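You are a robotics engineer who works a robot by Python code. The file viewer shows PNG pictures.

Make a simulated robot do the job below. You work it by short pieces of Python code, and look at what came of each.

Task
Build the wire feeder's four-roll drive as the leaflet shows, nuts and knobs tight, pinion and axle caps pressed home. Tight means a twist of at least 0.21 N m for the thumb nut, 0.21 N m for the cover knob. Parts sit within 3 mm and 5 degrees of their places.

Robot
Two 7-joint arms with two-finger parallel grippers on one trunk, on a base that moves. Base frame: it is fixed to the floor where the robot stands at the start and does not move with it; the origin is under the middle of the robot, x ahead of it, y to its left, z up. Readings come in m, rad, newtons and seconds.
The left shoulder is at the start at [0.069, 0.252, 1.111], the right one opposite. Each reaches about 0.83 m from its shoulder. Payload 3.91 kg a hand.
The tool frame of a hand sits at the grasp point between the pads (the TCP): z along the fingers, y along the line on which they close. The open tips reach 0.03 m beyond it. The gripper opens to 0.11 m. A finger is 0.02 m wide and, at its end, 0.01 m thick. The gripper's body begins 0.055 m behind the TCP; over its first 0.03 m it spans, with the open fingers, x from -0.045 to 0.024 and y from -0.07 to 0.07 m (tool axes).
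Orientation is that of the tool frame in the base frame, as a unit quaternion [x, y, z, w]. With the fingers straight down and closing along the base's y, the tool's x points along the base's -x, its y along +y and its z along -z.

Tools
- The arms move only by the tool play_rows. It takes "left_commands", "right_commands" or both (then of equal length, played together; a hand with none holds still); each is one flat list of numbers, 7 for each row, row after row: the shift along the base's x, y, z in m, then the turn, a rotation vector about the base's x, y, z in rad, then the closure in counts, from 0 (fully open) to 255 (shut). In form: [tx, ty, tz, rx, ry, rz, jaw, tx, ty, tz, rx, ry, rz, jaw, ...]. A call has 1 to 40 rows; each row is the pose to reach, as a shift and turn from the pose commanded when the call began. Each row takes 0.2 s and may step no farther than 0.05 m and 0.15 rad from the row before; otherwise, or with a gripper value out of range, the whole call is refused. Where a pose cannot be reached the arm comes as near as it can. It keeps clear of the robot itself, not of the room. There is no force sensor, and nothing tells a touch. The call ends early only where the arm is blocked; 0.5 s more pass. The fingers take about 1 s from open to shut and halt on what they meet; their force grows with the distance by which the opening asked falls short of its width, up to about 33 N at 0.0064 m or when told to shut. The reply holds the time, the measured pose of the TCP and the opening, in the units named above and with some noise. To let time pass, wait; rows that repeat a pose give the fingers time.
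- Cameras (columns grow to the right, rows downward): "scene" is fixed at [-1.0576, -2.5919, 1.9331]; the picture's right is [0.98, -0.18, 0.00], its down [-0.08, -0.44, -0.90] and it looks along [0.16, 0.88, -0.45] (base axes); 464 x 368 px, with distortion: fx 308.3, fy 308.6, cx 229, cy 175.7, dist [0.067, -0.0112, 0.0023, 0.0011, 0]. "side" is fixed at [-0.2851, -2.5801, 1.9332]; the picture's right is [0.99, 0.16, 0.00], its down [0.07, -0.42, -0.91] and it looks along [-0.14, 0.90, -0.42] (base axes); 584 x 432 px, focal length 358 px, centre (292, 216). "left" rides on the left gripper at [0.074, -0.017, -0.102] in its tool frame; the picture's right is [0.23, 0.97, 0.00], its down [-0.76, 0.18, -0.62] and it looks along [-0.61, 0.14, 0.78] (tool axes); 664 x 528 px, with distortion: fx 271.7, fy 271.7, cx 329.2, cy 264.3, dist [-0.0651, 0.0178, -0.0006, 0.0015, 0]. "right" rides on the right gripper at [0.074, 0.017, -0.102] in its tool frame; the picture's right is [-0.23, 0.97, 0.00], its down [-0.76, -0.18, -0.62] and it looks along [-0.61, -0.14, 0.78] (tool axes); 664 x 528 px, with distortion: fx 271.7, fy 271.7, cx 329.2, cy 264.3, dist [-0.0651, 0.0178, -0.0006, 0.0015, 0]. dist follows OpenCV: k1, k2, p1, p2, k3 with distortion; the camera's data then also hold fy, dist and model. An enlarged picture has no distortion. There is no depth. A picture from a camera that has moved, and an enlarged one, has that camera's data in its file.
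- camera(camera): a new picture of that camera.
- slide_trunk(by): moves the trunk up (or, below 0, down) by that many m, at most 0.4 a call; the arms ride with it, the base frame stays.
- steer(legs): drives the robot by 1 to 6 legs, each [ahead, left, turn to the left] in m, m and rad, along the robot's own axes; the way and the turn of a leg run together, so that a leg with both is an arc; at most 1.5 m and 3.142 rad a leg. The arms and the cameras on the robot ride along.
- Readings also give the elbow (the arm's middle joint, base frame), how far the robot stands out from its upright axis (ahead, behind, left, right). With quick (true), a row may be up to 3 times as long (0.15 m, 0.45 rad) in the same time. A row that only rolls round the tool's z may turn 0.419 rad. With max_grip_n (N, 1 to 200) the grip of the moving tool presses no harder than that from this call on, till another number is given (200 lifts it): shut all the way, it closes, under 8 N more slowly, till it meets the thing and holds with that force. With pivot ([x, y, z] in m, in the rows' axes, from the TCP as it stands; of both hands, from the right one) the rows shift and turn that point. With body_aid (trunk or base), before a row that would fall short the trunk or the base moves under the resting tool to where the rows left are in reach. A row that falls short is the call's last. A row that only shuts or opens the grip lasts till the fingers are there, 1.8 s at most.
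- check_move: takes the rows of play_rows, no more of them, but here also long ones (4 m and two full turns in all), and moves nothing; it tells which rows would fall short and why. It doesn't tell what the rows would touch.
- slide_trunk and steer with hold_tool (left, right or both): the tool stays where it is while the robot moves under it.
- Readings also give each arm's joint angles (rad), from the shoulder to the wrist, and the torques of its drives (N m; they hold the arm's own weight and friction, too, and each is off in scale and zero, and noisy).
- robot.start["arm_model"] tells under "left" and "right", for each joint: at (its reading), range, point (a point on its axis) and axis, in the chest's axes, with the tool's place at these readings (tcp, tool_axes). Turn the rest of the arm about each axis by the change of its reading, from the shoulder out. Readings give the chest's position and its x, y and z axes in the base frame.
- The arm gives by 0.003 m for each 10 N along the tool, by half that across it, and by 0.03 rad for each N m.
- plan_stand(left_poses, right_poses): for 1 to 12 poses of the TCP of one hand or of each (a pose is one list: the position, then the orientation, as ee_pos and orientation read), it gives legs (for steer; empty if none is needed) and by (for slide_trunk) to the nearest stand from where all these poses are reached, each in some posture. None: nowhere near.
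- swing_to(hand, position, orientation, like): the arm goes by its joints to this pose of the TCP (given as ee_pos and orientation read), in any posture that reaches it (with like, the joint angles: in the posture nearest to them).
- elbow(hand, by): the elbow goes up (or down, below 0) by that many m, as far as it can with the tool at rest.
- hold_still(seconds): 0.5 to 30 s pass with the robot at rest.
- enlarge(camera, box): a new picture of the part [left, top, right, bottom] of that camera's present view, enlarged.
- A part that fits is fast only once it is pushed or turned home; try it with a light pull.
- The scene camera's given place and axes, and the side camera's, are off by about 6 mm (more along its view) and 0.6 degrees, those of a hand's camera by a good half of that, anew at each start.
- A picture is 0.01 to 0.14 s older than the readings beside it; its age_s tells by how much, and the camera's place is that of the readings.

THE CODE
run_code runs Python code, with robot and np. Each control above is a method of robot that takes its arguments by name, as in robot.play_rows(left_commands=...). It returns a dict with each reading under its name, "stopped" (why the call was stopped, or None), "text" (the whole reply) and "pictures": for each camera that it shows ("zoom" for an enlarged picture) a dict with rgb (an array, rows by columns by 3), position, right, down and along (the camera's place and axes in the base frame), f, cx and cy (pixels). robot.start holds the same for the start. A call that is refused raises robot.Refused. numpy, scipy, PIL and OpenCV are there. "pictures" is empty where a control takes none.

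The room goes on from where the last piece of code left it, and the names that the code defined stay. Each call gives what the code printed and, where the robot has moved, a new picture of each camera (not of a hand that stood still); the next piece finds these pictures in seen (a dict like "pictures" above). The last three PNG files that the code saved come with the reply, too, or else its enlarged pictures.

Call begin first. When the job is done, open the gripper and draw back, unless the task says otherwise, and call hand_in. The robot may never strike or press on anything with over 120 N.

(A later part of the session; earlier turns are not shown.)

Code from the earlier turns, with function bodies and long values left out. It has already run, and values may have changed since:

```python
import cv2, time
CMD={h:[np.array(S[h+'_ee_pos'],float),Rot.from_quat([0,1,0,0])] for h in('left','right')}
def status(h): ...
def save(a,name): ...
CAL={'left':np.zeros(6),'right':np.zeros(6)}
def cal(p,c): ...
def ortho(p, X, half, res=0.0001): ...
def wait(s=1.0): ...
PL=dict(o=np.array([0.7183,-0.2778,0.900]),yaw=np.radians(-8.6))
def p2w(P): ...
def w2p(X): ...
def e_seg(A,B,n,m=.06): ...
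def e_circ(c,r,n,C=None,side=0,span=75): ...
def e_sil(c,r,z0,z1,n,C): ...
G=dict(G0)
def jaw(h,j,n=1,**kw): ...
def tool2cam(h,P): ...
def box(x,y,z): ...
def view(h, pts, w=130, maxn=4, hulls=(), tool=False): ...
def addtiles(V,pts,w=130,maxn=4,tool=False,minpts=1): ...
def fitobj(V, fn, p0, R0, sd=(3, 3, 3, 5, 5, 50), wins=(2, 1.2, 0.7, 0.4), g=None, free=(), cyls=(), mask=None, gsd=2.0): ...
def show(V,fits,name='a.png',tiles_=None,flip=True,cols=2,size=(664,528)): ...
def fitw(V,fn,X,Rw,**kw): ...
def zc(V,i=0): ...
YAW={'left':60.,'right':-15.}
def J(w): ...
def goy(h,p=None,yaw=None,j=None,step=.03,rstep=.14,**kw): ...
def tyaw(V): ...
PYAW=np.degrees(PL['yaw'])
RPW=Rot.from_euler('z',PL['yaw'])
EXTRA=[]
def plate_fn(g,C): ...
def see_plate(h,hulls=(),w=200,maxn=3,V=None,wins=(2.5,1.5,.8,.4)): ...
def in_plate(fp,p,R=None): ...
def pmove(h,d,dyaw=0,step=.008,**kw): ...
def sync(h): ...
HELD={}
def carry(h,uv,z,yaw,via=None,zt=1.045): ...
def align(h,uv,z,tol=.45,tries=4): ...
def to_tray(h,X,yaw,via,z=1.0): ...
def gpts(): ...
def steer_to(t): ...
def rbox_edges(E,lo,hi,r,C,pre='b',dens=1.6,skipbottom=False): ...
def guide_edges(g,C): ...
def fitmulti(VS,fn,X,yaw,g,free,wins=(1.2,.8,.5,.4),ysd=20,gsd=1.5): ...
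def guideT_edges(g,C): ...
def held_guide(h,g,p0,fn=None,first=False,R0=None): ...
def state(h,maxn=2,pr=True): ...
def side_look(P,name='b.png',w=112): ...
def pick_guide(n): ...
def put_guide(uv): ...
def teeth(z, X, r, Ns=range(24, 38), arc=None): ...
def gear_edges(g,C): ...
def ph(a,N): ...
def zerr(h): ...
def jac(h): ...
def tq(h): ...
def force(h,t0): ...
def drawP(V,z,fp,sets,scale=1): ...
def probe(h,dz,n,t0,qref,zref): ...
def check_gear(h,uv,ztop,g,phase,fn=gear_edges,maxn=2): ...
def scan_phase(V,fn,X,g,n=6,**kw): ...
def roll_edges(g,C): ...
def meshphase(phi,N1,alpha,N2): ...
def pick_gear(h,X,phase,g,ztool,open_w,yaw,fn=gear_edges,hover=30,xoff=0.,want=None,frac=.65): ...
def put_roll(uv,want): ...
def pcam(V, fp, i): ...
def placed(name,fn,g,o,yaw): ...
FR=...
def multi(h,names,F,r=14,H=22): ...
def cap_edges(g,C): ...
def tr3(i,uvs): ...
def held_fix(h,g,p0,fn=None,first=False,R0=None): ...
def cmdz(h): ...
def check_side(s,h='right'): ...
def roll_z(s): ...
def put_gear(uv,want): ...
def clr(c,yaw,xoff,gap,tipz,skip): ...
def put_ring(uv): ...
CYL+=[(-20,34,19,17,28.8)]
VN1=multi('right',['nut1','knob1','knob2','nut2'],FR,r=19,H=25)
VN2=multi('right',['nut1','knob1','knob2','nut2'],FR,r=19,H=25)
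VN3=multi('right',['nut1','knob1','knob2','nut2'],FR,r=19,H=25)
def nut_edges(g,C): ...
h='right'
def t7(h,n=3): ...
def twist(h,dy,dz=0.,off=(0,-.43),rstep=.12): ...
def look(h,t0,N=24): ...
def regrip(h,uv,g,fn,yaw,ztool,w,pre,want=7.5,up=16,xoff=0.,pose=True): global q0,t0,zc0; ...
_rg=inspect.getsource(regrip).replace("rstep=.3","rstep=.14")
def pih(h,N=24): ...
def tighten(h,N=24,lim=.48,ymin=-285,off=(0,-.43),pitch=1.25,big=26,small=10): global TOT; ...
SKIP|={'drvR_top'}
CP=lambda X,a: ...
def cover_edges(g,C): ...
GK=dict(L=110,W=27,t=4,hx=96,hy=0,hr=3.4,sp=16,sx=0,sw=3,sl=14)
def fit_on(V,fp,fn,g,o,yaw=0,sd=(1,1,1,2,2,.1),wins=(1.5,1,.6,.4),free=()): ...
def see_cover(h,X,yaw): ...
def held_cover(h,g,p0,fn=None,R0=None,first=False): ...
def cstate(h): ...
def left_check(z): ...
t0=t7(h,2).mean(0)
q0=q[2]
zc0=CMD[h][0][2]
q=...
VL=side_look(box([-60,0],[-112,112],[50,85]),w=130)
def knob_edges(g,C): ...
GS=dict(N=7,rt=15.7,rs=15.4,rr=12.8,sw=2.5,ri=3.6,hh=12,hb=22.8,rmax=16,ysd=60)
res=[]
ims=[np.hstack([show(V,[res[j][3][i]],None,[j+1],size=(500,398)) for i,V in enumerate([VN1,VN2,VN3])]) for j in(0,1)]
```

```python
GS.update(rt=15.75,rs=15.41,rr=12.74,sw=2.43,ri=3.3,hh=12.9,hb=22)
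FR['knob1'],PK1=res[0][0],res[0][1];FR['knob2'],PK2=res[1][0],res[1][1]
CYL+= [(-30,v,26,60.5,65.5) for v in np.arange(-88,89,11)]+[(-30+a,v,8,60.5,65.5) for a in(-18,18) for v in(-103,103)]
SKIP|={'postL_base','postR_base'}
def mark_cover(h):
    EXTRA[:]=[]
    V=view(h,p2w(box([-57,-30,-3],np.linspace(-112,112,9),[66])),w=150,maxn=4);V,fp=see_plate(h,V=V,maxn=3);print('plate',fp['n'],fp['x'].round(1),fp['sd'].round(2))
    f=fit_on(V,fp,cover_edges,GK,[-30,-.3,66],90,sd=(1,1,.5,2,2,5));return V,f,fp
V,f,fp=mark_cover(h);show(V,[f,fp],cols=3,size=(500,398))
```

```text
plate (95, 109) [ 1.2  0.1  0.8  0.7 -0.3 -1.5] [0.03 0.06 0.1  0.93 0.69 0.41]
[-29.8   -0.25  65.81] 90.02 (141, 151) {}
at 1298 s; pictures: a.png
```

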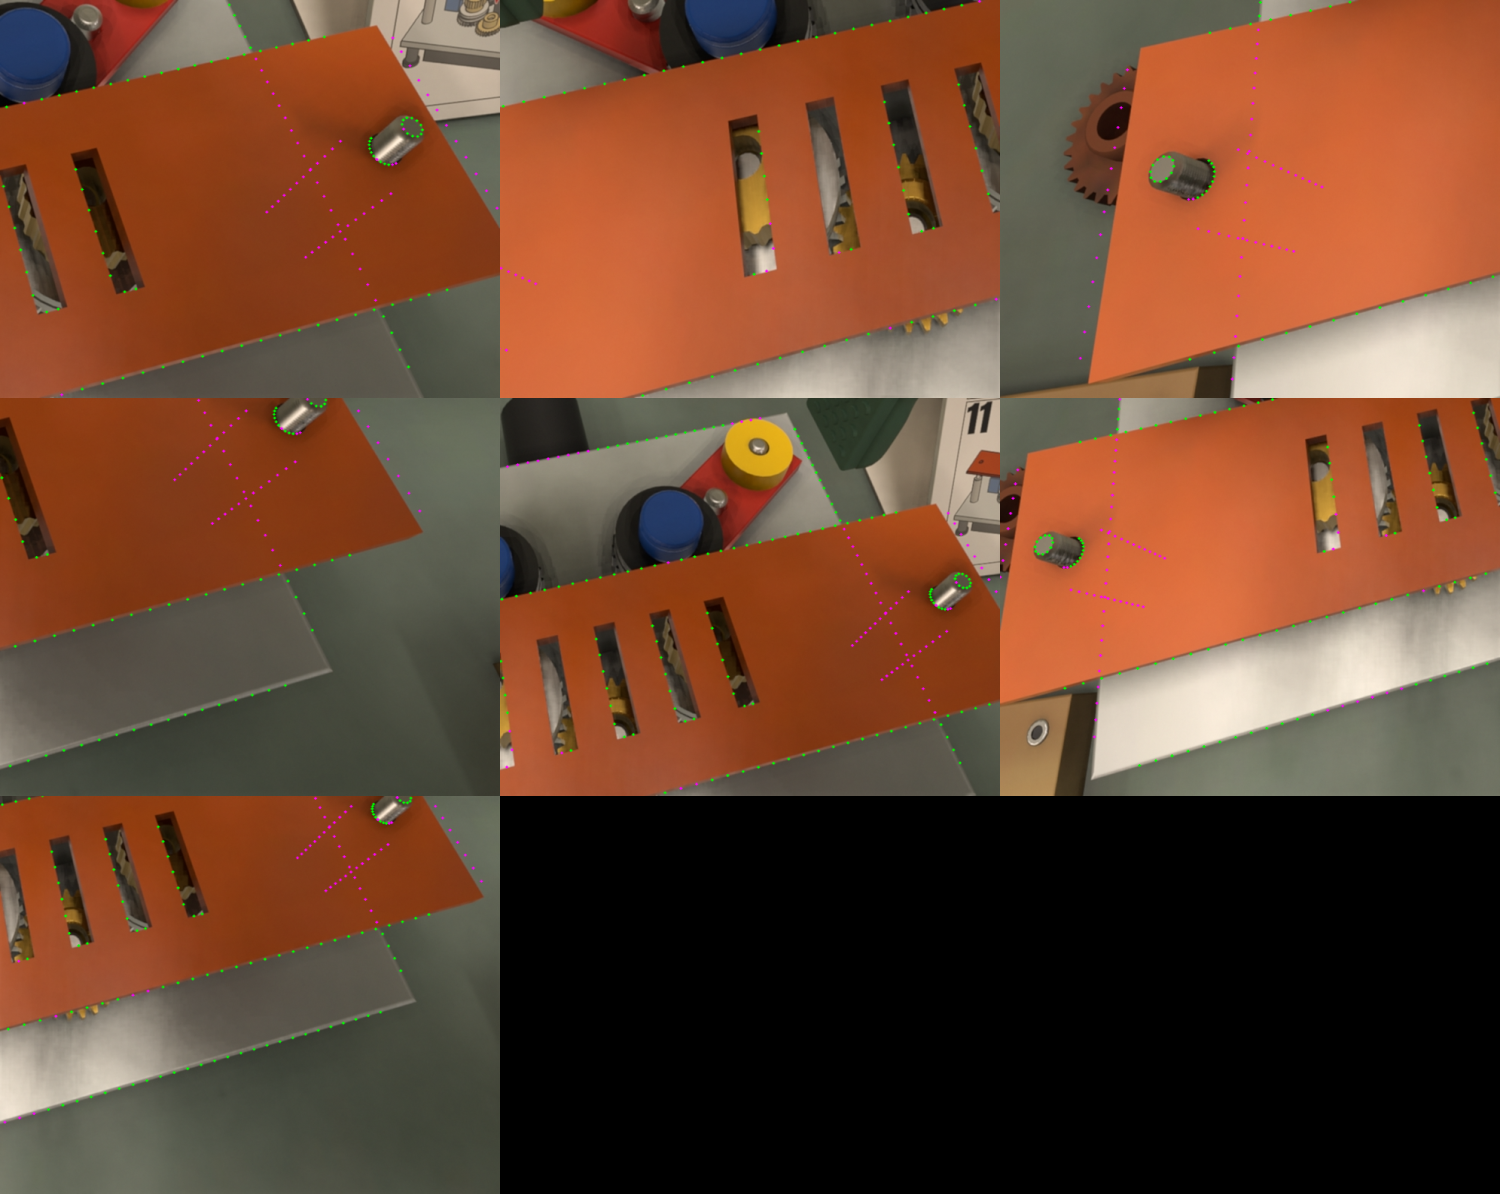

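```python
GK['L']=110.
fcv=fit_on(V,fp,cover_edges,GK,f['q'],f['yawp'],sd=(1,1,.5,2,2,5),free=('L',));GK['L']=round(fcv['g']['L'],2)
EXTRA[:]=[placed('cov',cover_edges,GK,np.r_[fcv['q'][:2],66.],fcv['yawp'])]
to_tray(h,FR['knob1'],-88,(0.56,-0.38),z=.99)
V,fh,R0=pick_gear(h,FR['knob1'],PK1,GS,18.0,48,-88,fn=knob_edges,want=180/7)
show(V,[fh])
```

```text
[-29.79  -0.24  65.77] 90.02 (171, 177) {'L': np.float64(110.15)}
hover [ 0.3943 -0.4781  0.8855] 15.71 [ 0.37  1.29 48.81] (69, 73)
turn -25.2
near [ 0.3962 -0.4782  0.8848] 15.43 [ 0.49  0.31 24.11] (69, 72)
gap 0.0277 0.0277 held [-1.36 -0.23 18.51] [-0.6 -0.8] phase in hand 25.29 (60, 62)
at 1310 s; pictures: scene, right, side, a.png
```

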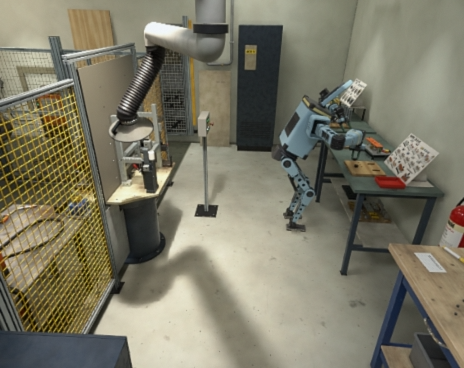

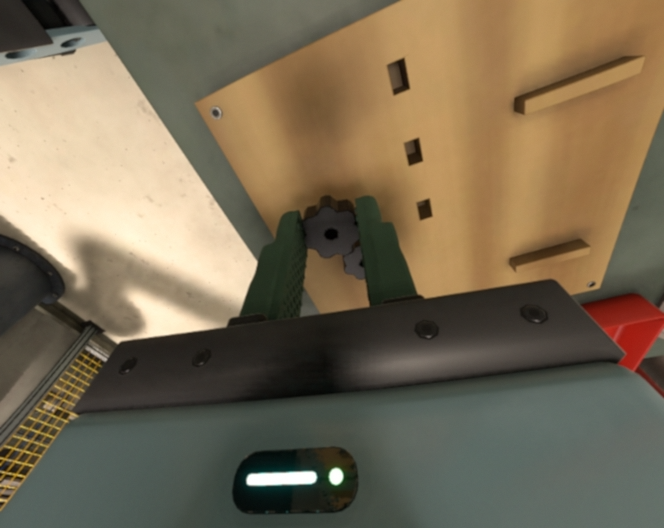

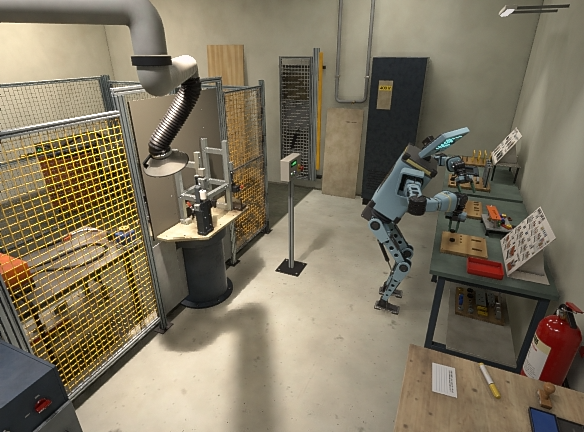

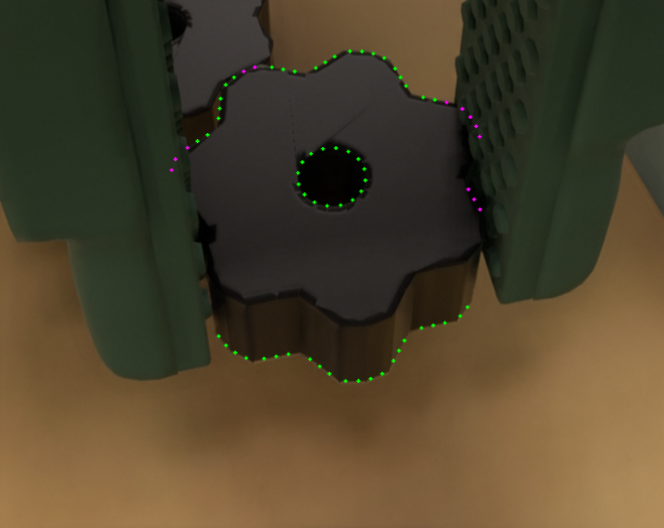

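```python
HELD[h]=dict(g=GS,f=fh,H=22.0,fn=knob_edges,R0=R0)
QL=(-29.96,96.01);QR=(-29.96,-96.01)
carry(h,QL,93,22,via=(0.56,-0.36))
q=state(h,3);print(status(h))
show(HELD[h]['V'],[HELD[h]['f'],HELD[h]['fp']]);VL=side_look(box([-48,-12],[80,112],[66,115]))
```

```text
hand [-1.47 -0.27 18.78] [-2.4 -1.3] (62, 62) | plate (190, 230) [0.04 0.06 0.08] [0.7 1.8 0.3] | bottom [-30.81  96.75  93.72] tilt [ 8. -5.] yaw 56.2
right p=[ 0.7019 -0.1765  1.0332] err_mm=[-0.6  1.3  1.1] rerr=[0.4 0.2 0.1] gap=0.0277 q=[ 2.11  0.11 -1.42  1.13 -1.56  1.74 -2.71]
at 1318 s; pictures: scene, right, side, a.png, b.png
```

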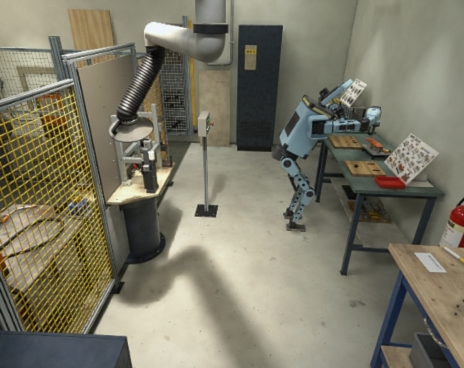

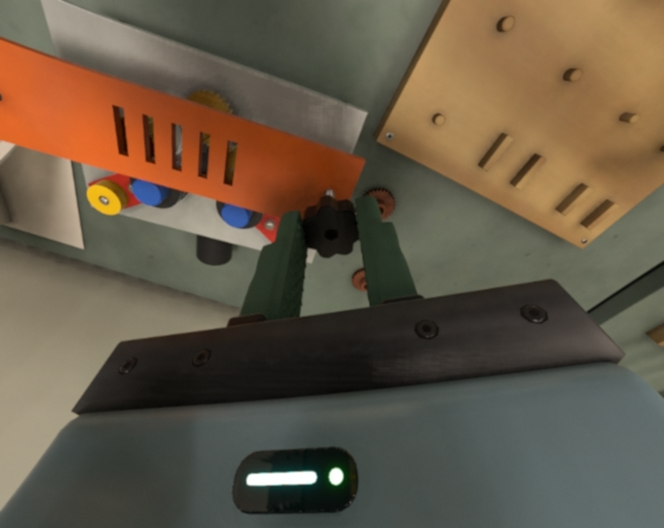

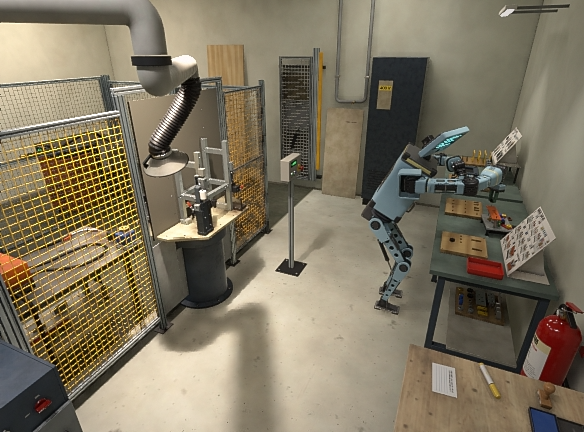

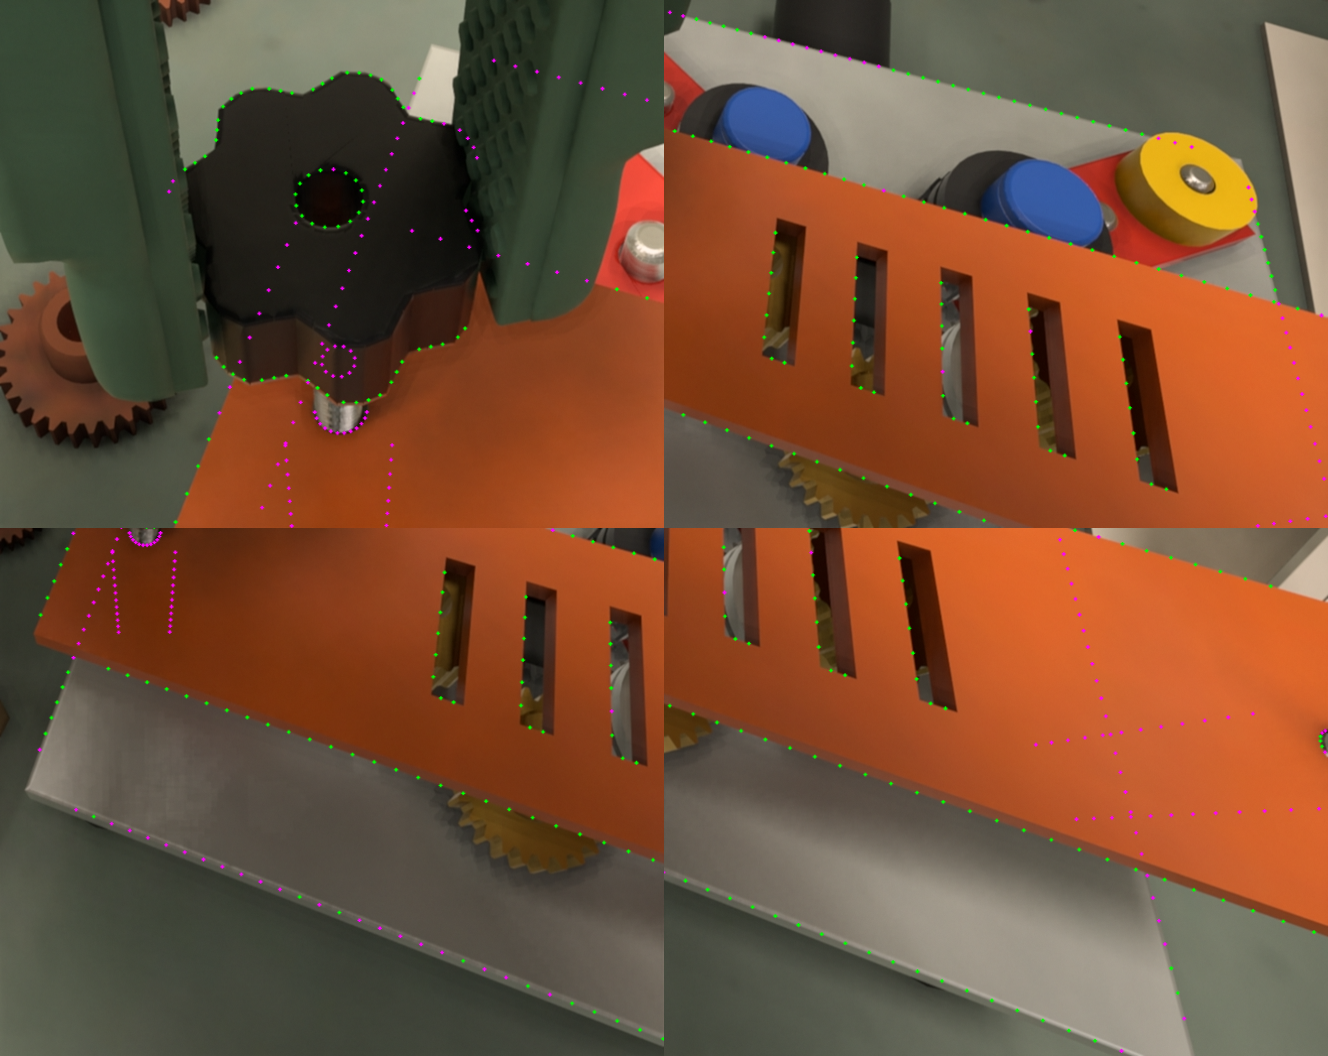

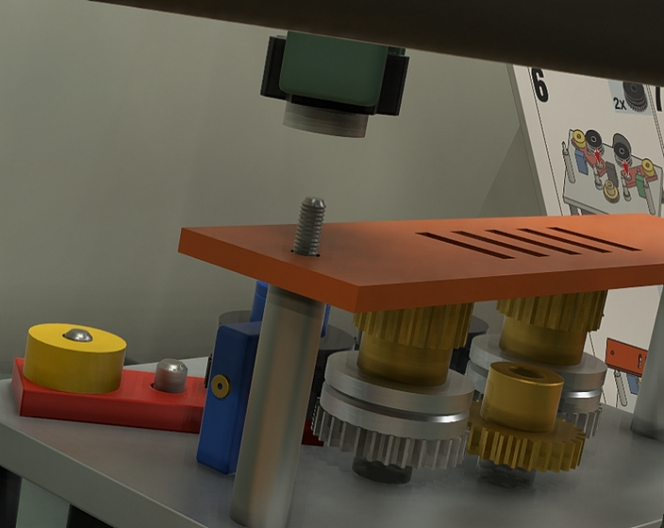

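```python
print(align(h,QL,82,tol=.45,tries=3));q=HELD[h]['q']
def stub_edges(g,C): return {'sil':e_sil([0,0],g['r'],.8,4.5,6,C),'bot':e_circ([0,0,0],g['r']-.1,16,C,1,65)}
def stud_edges(g,C): return {'sil':e_sil([0,0],g['r'],68,76,10,C)}
def left_knob(uv,q):
    V=view('left',p2w(box([uv[0]-18,uv[0]+18],[uv[1]-16,uv[1]+16],[62,100])),w=112,maxn=1);addtiles(V,p2w(box([-58,-2],[-112,112],[0,66])),130,2)
    fp=fitw(V,plate_fn,PL['o'],RPW,g=G,sd=(1.5,1.5,1.5,2,2,2),cyls=CYL,wins=(3,2,1,.6));V['z0']=V['z'];V['z']=V['z'][:1]
    f=fitobj(V,stub_edges,fp['R'].apply(q)+fp['p'],fp['R'],g=dict(r=9.),free=('r',),sd=(1,.05,1.5,5,5,.1),wins=(2,1.2,.7,.5),gsd=1.)
    f2=fitobj(V,stud_edges,fp['R'].apply([uv[0],uv[1],0])+fp['p'],fp['R'],g=dict(r=2.9),free=('r',),sd=(1,.05,.01,.1,.1,.1),wins=(1.2,.7,.5),gsd=.3)
    print('left cam: plate',fp['n'],'stub',in_plate(fp,f['p']).round(2),'r',round(f['g']['r'],2),f['n'],'stud',in_plate(fp,f2['p']).round(2),round(f2['g']['r'],2),f2['n']);show(V,[f,f2],'b.png');return V,f,f2
left_knob(QL,q);show(HELD[h]['V'],[HELD[h]['f'],HELD[h]['fp']],tiles_=[0])
```

```text
hand [-1.5  -0.27 18.83] [-2.1 -1.3] (62, 62) | plate (151, 176) [0.06 0.06 0.1 ] [ 1.4  0.9 -0.9] | bottom [-30.3   95.56  88.13] tilt [ 8. -5.] yaw 56.2
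hand [-1.47 -0.28 18.79] [-2.  -0.9] (60, 63) | plate (139, 171) [0.05 0.06 0.09] [0.8 0.6 0.2] | bottom [-30.2   95.57  81.76] tilt [ 7. -5.] yaw 56.3
hand [-1.47 -0.29 18.79] [-2.4 -0.4] (61, 63) | plate (144, 174) [0.06 0.07 0.1 ] [ 1.2  0.9 -0. ] | bottom [-30.2   96.68  82.07] tilt [ 7. -4.] yaw 56.4
hand [-1.47 -0.28 18.79] [-2.4 -0.7] (60, 63) | plate (149, 175) [0.05 0.05 0.09] [ 1.8  0.6 -0.1] | bottom [-29.37  95.62  82.  ] tilt [ 8. -5.] yaw 56.3
False
left cam: plate (235, 303) stub [-28.33  95.62  83.04] r 9.24 (26, 26) stud [-30.12  96.01  -0.  ] 2.61 (15, 20)
at 1325 s; pictures: scene, right, side, b.png, a.png
```

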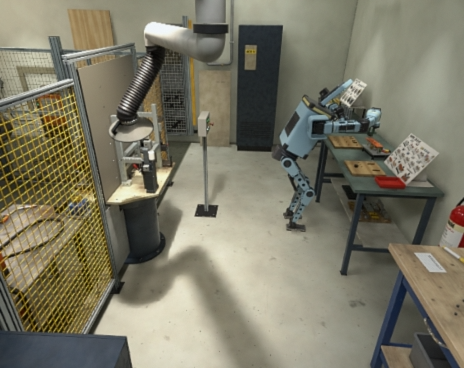

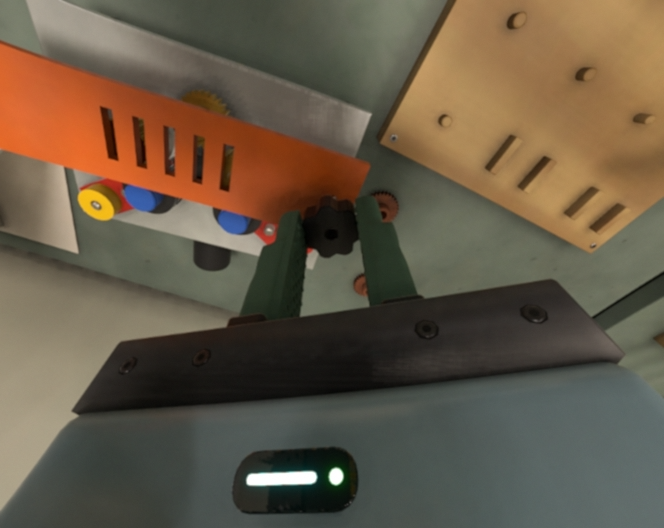

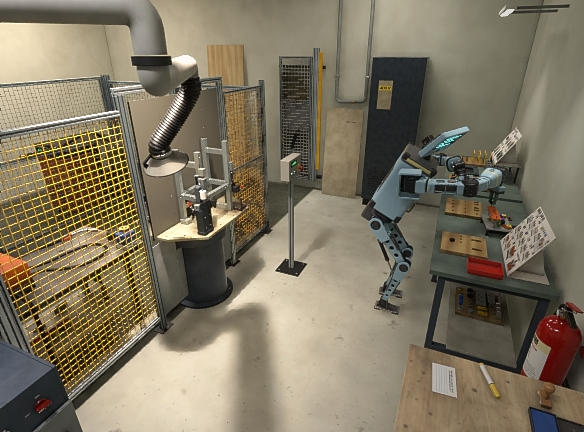

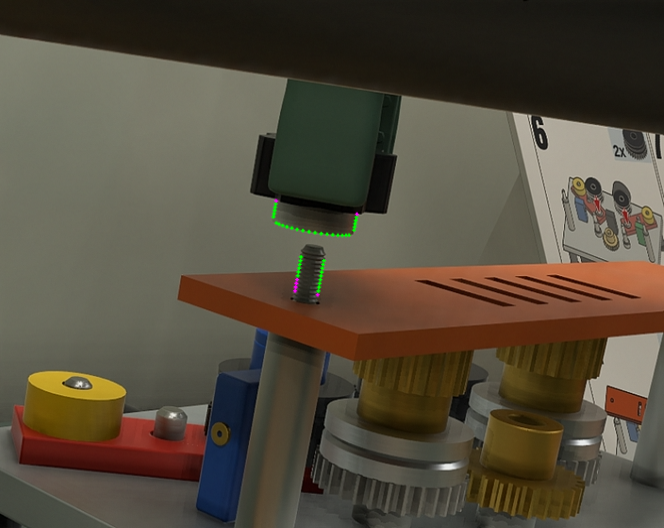

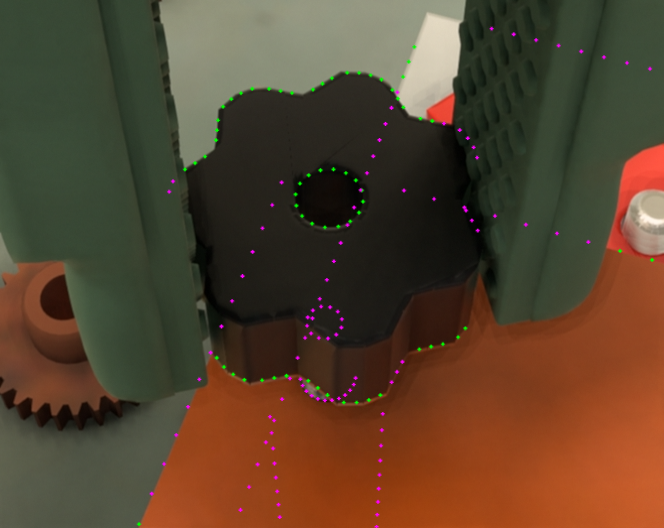

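```python
V,fs_,fst=left_knob(QL,q)
fpl=fitw(dict(V,z=V['z0']),plate_fn,PL['o'],RPW,g=G,sd=(1.5,1.5,1.5,2,2,2),cyls=CYL,wins=(3,2,1,.6))
H=HELD[h];Rq=H['Rq'];top=q+Rq.apply([0,0,22])
pol=lambda r,a:np.array([r*np.cos(a),r*np.sin(a),0.]);pr=[]
for k in range(7):
    a=k*2*np.pi/7;sa=GS['sw']/15.3;pr+=[pol(GS['rr'],a-np.pi/7),pol(GS['rs'],a-sa),pol(GS['rt'],a),pol(GS['rs'],a+sa)]
pr=np.array(pr);z=V['z'][0];K=3;im=cv2.resize(np.clip(z['rgb'].astype(float)*1.8,0,255).astype('u1'),None,fx=K,fy=K,interpolation=cv2.INTER_CUBIC)
def uvL(P):
    Pc=tool2cam('left',fpl['R'].apply(P)+fpl['p']);return (Pc[:,:2]/Pc[:,2:]*z['f']+[z['cx'],z['cy']]+.5)*K-.5
for dz,c in((0,(0,255,0)),(-12.9,(255,255,0))):
    cv2.polylines(im,[np.int32(uvL(Rq.apply(pr+[0,0,dz])+top)*8)],True,c,1,cv2.LINE_AA,3)
cv2.polylines(im,[np.int32(uvL(Rq.apply(e_circ([0,0,-22],9.24,40)[0])+top)*8)],True,(0,255,255),1,cv2.LINE_AA,3)
cv2.polylines(im,[np.int32(uvL(e_circ([QL[0],QL[1],79.1],2.2,40)[0])*8)],True,(255,0,255),1,cv2.LINE_AA,3)
cv2.polylines(im,[np.int32(uvL(e_circ([QL[0],QL[1],66],3.3,40)[0])*8)],True,(255,0,255),1,cv2.LINE_AA,3)
im=im[::-1,::-1];save(np.ascontiguousarray(im[90*K:330*K,200*K:450*K]),'b.png');print(w2p(cal(V['base'],CAL['left'])['position']),fpl['x'].round(1))
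```

```text
left cam: plate (237, 301) stub [-28.34  95.62  83.03] r 9.24 (26, 26) stud [-30.14  96.01  -0.  ] 2.58 (15, 20)
[-257.6174  383.5272  131.6875] [-0.3  4.3 -0.3  0.6  2.6  3.5]
at 1325 s; pictures: b.png
```

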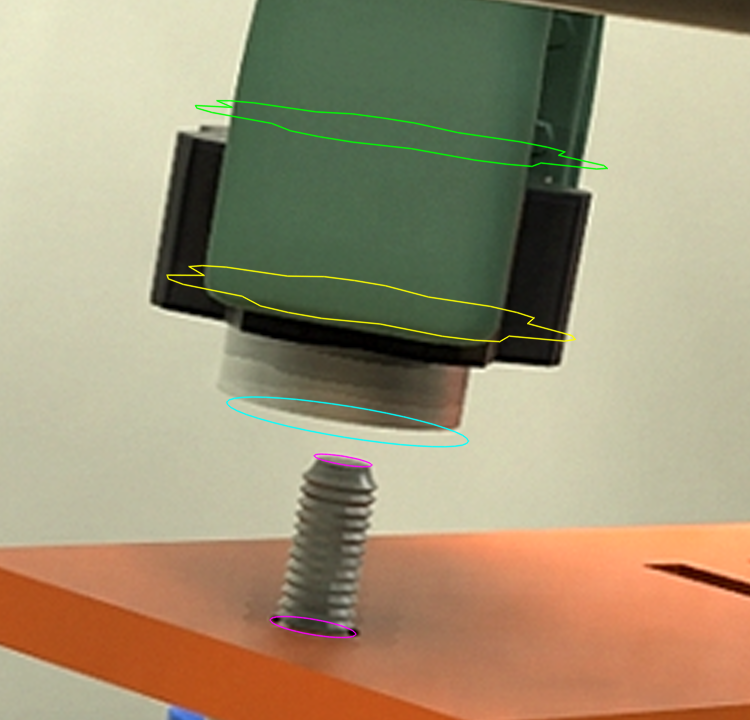

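```python
GS.update(rt=15.97,rs=15.63,rr=12.92,sw=2.47,ri=3.35,hh=13.1,hb=19);HELD[h]['H']=19.0
HELD[h]['f']['p']=HELD[h]['f']['p']+[-1.0,-.2,1.7]
q=state(h,3);q=state(h,3);print(status(h))
pmove(h,[0,0,4],v=False);pmove(h,np.array([QL[0],QL[1],81.5])-q-[0,0,4],step=.002,v=False);wait(.7);q=state(h,3);left_knob(QL,q)
```

```text
hand [-2.55 -0.52 20.54] [-2.5 -0.5] (59, 62) | plate (189, 217) [0.04 0.05 0.08] [ 1.8  0.6 -0.1] | bottom [-28.32  95.96  83.27] tilt [ 7. -5.] yaw 56.3
hand [-2.54 -0.52 20.52] [-2.2 -0.7] (61, 62) | plate (195, 218) [0.04 0.05 0.08] [ 1.8  0.6 -0.1] | bottom [-28.32  95.96  83.28] tilt [ 7. -5.] yaw 56.3
right p=[ 0.7038 -0.1792  1.0209] err_mm=[-0.3 -0.6  0.4] rerr=[0.4 0.2 0.1] gap=0.0277 q=[ 2.1   0.11 -1.43  1.14 -1.57  1.73 -2.72]
hand [-2.55 -0.51 20.54] [-1.9 -0.3] (59, 62) | plate (180, 213) [0.04 0.06 0.08] [ 1.6  0.4 -0.1] | bottom [-29.45  96.28  81.27] tilt [ 7. -4.] yaw 56.3
left cam: plate (239, 301) stub [-29.68  96.28  81.1 ] r 9.23 (26, 26) stud [-30.08  96.01  -0.  ] 2.62 (12, 19)
at 1327 s; pictures: scene, side, b.png
```

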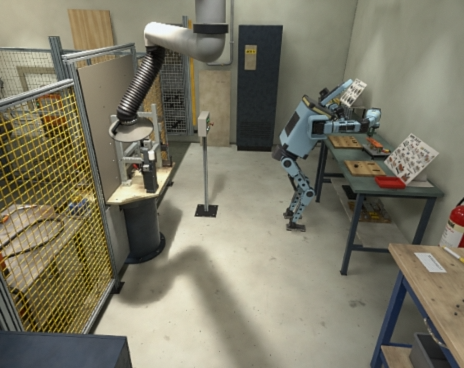

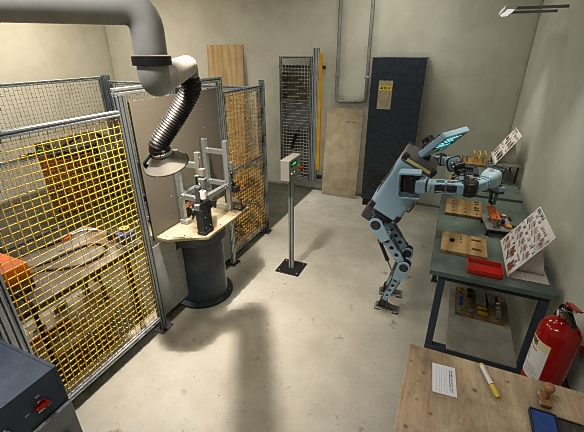

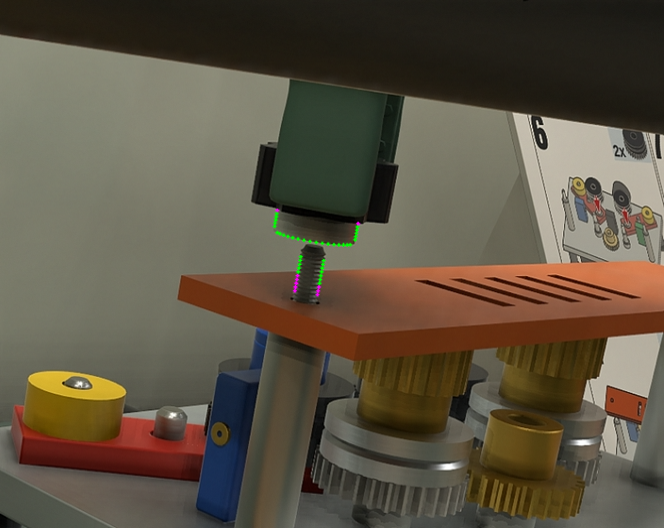

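```python
t0=t7(h,2).mean(0);q0=HELD[h]['q'][2];zc0=CMD[h][0][2]
pmove(h,[-.35,-.2,-2],step=.001,v=False);wait(.6);q=state(h);print(force(h,t0))
for i in range(11):
    probe(h,-2 if HELD[h]['q'][2]>73 else -1,1,t0,q0,zc0)
    lag=HELD[h]['q'][2]-(q0+(CMD[h][0][2]-zc0)*1000)
    if force(h,t0)[2]<-2.2 or lag>2.4: break
show(HELD[h]['V'],[HELD[h]['f'],HELD[h]['fp']],tiles_=[0]);VL=side_look(box([-48,-12],[80,112],[62,100]))
```

```text
hand [-2.54 -0.51 20.53] [-2.4 -0.2] (59, 62) | plate (148, 172) [0.06 0.06 0.09] [1.6 1.1 0.1] | bottom [-30.03  95.96  78.95] tilt [ 7. -4.] yaw 56.3
[-0.3  0.1  0.3]
cmd 77.3 bottom [-29.99  96.    77.45] inhand [-2.56 -0.52 20.56] F [-0.1 -0.1  0.4]
cmd 75.3 bottom [-30.06  96.05  75.31] inhand [-2.52 -0.5  20.5 ] F [ 0.2 -0.   0. ]
cmd 73.3 bottom [-30.67  95.84  74.  ] inhand [-1.95 -0.39 19.71] F [-0.  -0.4  0.2]
cmd 71.3 bottom [-30.82  95.75  72.18] inhand [-1.76 -0.34 19.44] F [-0.1  0.2  0.3]
cmd 70.3 bottom [-30.83  95.72  71.09] inhand [-1.74 -0.33 19.42] F [-0.2 -0.2  0.3]
cmd 69.3 bottom [-30.69  95.72  70.08] inhand [-1.73 -0.33 19.49] F [-0.  -0.3 -0.5]
cmd 68.3 bottom [-30.69  95.71  70.07] inhand [-1.73 -0.33 19.49] F [-0.6  0.2 -2.1]
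cmd 67.3 bottom [-30.69  95.72  70.06] inhand [-1.73 -0.34 19.5 ] F [-0.7  0.5 -3.6]
at 1340 s; pictures: scene, right, side, a.png, b.png
```

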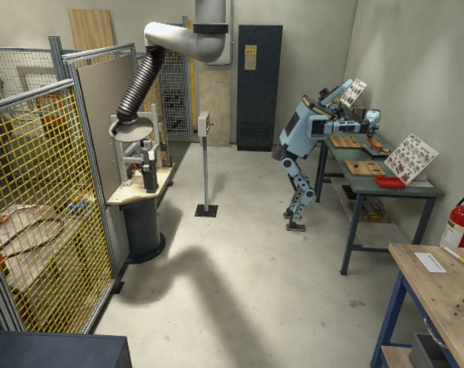

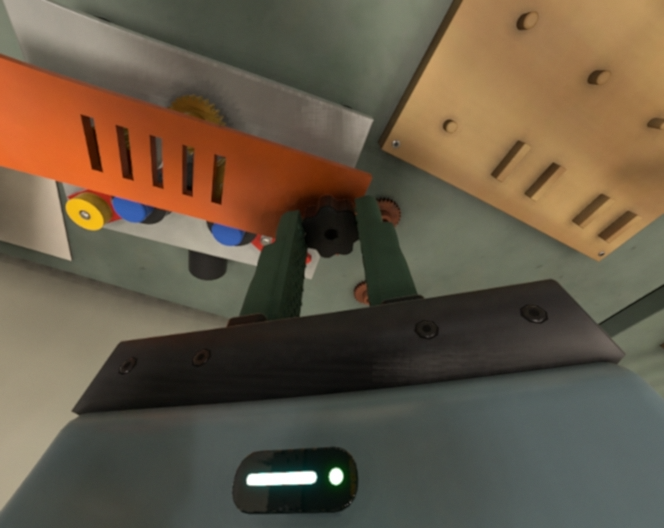

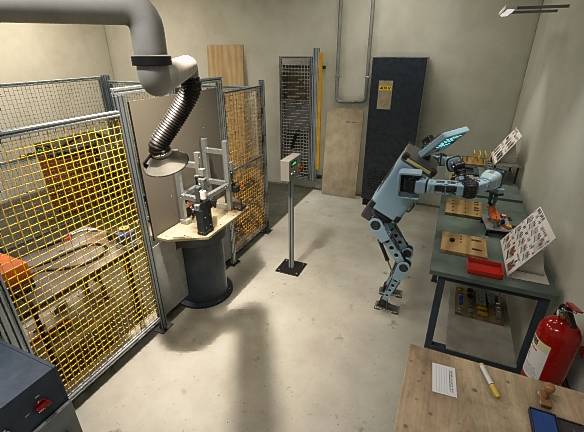

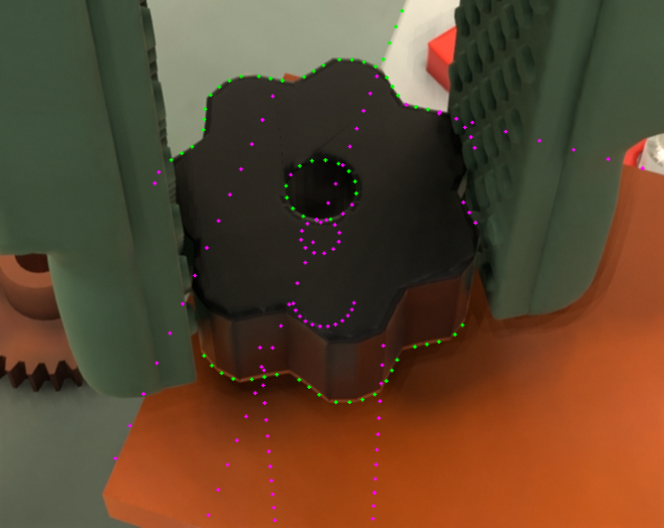

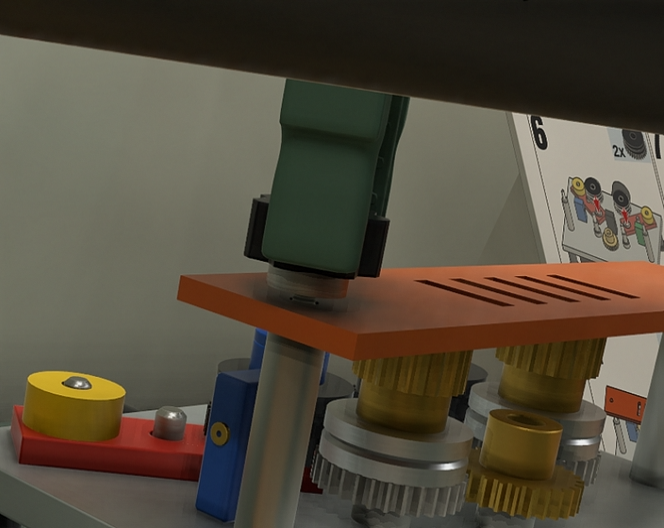

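```python
pmove(h,[0,0,.6],v=False);TOT=0
for i in range(6):
    twist(h,-51,-.13,off=(-2.5,-.5));TOT+=51;T=look(h,t0,7)
    if T>.15: break
show(HELD[h]['V'],[HELD[h]['f'],HELD[h]['fp']],tiles_=[0]);VL=side_look(box([-48,-12],[80,112],[62,100]))
```

```text
yaw -29 q7 -1.81 cmd 67.7 bottom [-30.52  96.7   69.87]  (159, 174) hand [-1.91 -0.37 19.82] ph 25.4 (55, 63) T7 [ 0.    0.02 -0.01] F [-0.4  0.1 -2.4] gap 0.0277
yaw -80 q7 -0.93 cmd 67.6 bottom [-29.98  96.37  69.37]  (76, 96) hand [-1.82 -0.37 19.73] ph 25.36 (57, 62) T7 [ 0.01  0.02 -0.02] F [ 1.4  0.5 -2.5] gap 0.0277
yaw -131 q7 -0.04 cmd 67.5 bottom [-29.36  96.7   69.39]  (86, 115) hand [-1.7  -0.34 19.44] ph 25.39 (60, 62) T7 [0.04 0.04 0.01] F [ 1.3 -1.1 -1.8] gap 0.0277
yaw -182 q7 0.84 cmd 67.3 bottom [-26.67  96.11  70.34]  (56, 80) hand [-1.65 -0.33 19.31] ph 25.4 (59, 61) T7 [0.03 0.01 0.01] F [ 2.1 -0.9 -2.1] gap 0.0277
yaw -233 q7 1.73 cmd 67.2 bottom [-29.39  95.18  69.97]  (80, 84) hand [-1.64 -0.32 19.28] ph 25.37 (63, 63) T7 [0.08 0.02 0.03] F [-1.1 -1.4 -2.4] gap 0.0277
yaw -284 q7 2.63 cmd 67.1 bottom [-30.33  95.1   69.43]  (89, 113) hand [-1.73 -0.31 19.44] ph 25.49 (61, 63) T7 [0.08 0.02 0.02] F [-1.7 -2.  -1.8] gap 0.0277
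at 1358 s; pictures: scene, right, side, a.png, b.png
```

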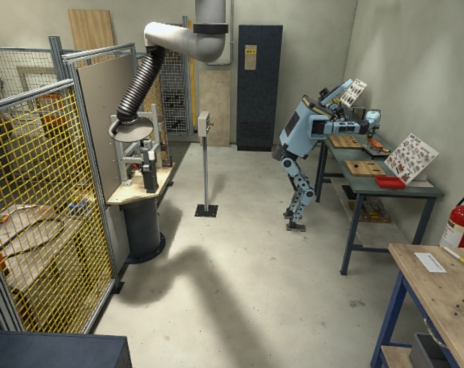

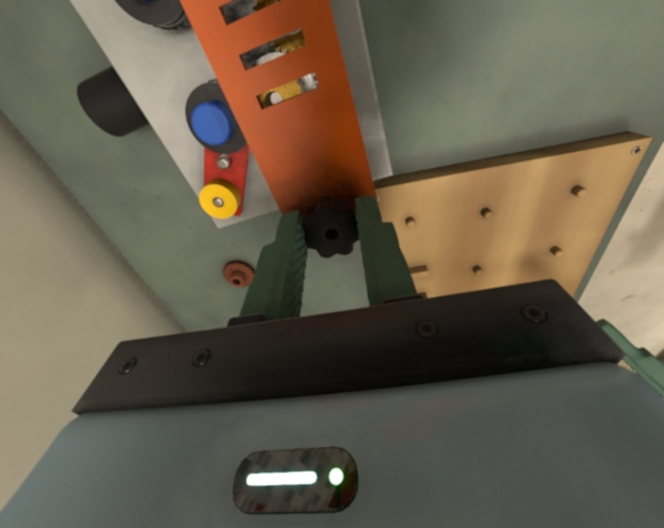

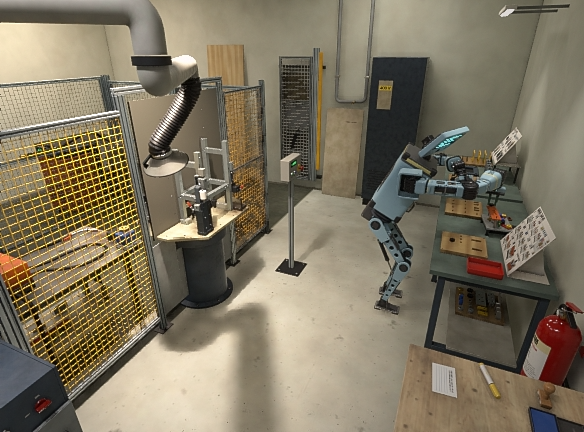

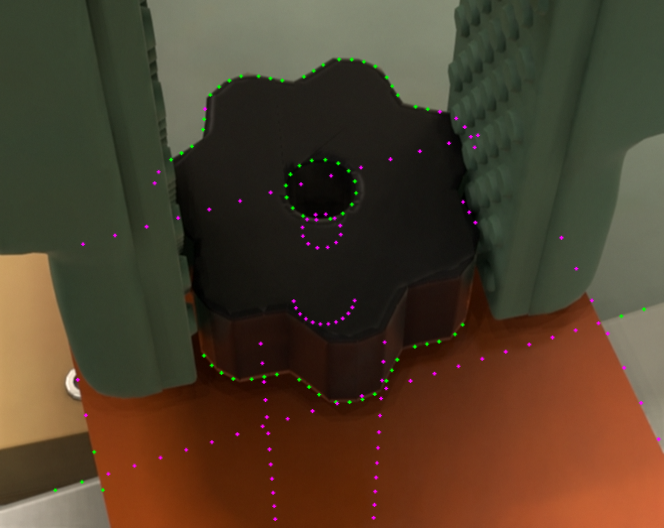

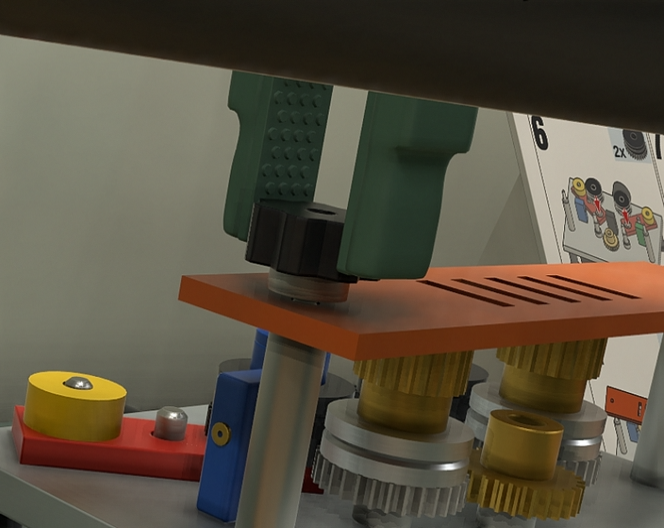

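```python
_rg2=_rg.replace("lag=max(0,zb-(q0+(CMD[h][0][2]-zc0)*1000));pmove(h,[0,0,lag*.8],v=False)","ax=CMD[h][0]+CMD[h][1].apply([H['f']['p'][0]-xoff,H['f']['p'][1]+.4,0])/1000;lag=float(np.clip(-force(h,t0)[2]/1.7,0,2));pmove(h,[0,0,lag*.8],v=False)").replace("goy(h,None,yaw,rstep=.14,v=False)","goy(h,np.r_[ax[:2],CMD[h][0][2]],yaw,rstep=.14,v=False)")
assert _rg2.count('ax')>=2;exec(_rg2)
def kstroke(uv,n=6,d=51):
    global TOT
    regrip(h,uv,GS,knob_edges,YAW[h]+360/7*6 if YAW[h]+360/7*6<KY+8 else YAW[h]+360/7*5,18.2,42,0,want=180/7,xoff=.7)
    p=HELD[h]['f']['p'];off=(p[0]-.7,-.5)
    for i in range(n):
        twist(h,-d,-d/360-(.5 if i==0 else 0),off=off);TOT+=d;T=tq(h)[6];print(TOT,end=' ');look(h,t0,7)
        if T>.15: return False
    return True
KY=24
kstroke(QL) and kstroke(QL)
show(HELD[h]['V'],[HELD[h]['f'],HELD[h]['fp']],tiles_=[0]);VL=side_look(box([-48,-12],[80,112],[62,100]))
```

```text
seen [-0.81 -0.64 36.96] (62, 72) phase -1.7 expected -1.37 turn -0.6
 regripped [ 1.29 -0.39 18.29] bottom [-30.53  95.73  69.13] gap 0.0276 F [0.4 0.1 0. ]
357 yaw -27.0 q7 -1.85 cmd 68.5 bottom [-30.5   96.63  69.13]  (172, 196) hand [ 1.17 -0.44 18.5 ] ph 25.71 (55, 62) T7 [0.01 0.05 0.02] F [-0.4  1.2 -2.3] gap 0.0276
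408 yaw -78.0 q7 -0.96 cmd 68.4 bottom [-29.92  96.59  68.67]  (67, 98) hand [ 1.21 -0.41 18.49] ph 25.59 (54, 60) T7 [0.05 0.05 0.01] F [ 2.8  1.3 -2.5] gap 0.0276
459 yaw -129.0 q7 -0.07 cmd 68.2 bottom [-29.39  96.76  68.63]  (89, 104) hand [ 1.33 -0.34 18.16] ph 25.54 (53, 59) T7 [0.04 0.04 0.01] F [ 2.6  1.  -1.9] gap 0.0276
510 yaw -180.0 q7 0.82 cmd 68.1 bottom [-28.98  95.99  69.15]  (124, 132) hand [ 1.38 -0.34 18.03] ph 25.57 (52, 61) T7 [0.02 0.02 0.03] F [ 1.7 -0.9 -2.3] gap 0.0276
561 yaw -231.0 q7 1.71 cmd 67.9 bottom [-29.35  95.24  69.25]  (73, 80) hand [ 1.41 -0.36 17.94] ph 25.5 (58, 60) T7 [ 0.07 -0.02  0.01] F [-1.7 -0.9 -2.4] gap 0.0276
612 yaw -282.0 q7 2.6 cmd 67.8 bottom [-30.18  95.21  68.65]  (86, 107) hand [ 1.32 -0.35 18.14] ph 25.53 (57, 61) T7 [ 0.02 -0.01 -0.01] F [-1.7 -1.3 -0.5] gap 0.0276
 seen [ 0.1  -0.48 34.07] (65, 72) phase 0.31 expected 0.67 turn -0.7
 regripped [ 0.77 -0.41 18.01] bottom [-30.61  95.72  68.3 ] gap 0.0271 F [ 0.3 -1.   0.1]
663 yaw -25.0 q7 -1.89 cmd 67.7 bottom [-30.4   96.52  68.03]  (163, 202) hand [ 0.5  -0.45 18.43] ph -25.71 (50, 61) T7 [ 0.04 -0.1  -0.06] F [-0.2  0.1  0.1] gap 0.0271
714 yaw -76.0 q7 -1.0 cmd 67.5 bottom [-29.95  96.51  67.66]  (61, 92) hand [ 0.67 -0.39 18.23] ph 25.68 (55, 60) T7 [0.01 0.   0.01] F [3.2 0.4 0.2] gap 0.0271
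765 yaw -127.0 q7 -0.1 cmd 67.4 bottom [-29.45  96.74  67.84]  (83, 108) hand [ 0.78 -0.32 17.9 ] ph -25.42 (55, 61) T7 [ 0.02 -0.09 -0.02] F [3.4 0.1 0. ] gap 0.0271
816 yaw -178.0 q7 0.78 cmd 67.2 bottom [-28.92  95.94  68.29]  (122, 135) hand [ 0.84 -0.33 17.77] ph -25.1 (48, 60) T7 [ 0.05  0.02 -0.07] F [ 1.8 -1.6 -0.2] gap 0.0271
867 yaw -229.0 q7 1.68 cmd 67.1 bottom [-29.38  95.22  68.25]  (78, 89) hand [ 0.87 -0.34 17.59] ph -24.94 (59, 59) T7 [0.02 0.   0.  ] F [-0.6 -2.   0.6] gap 0.0271
918 yaw -280.0 q7 2.56 cmd 67.0 bottom [-30.17  95.15  67.94]  (86, 96) hand [ 0.79 -0.33 17.76] ph -24.91 (58, 60) T7 [0.04 0.03 0.02] F [-1.9 -1.9  1.8] gap 0.0271
at 1425 s; pictures: scene, right, side, a.png, b.png
```

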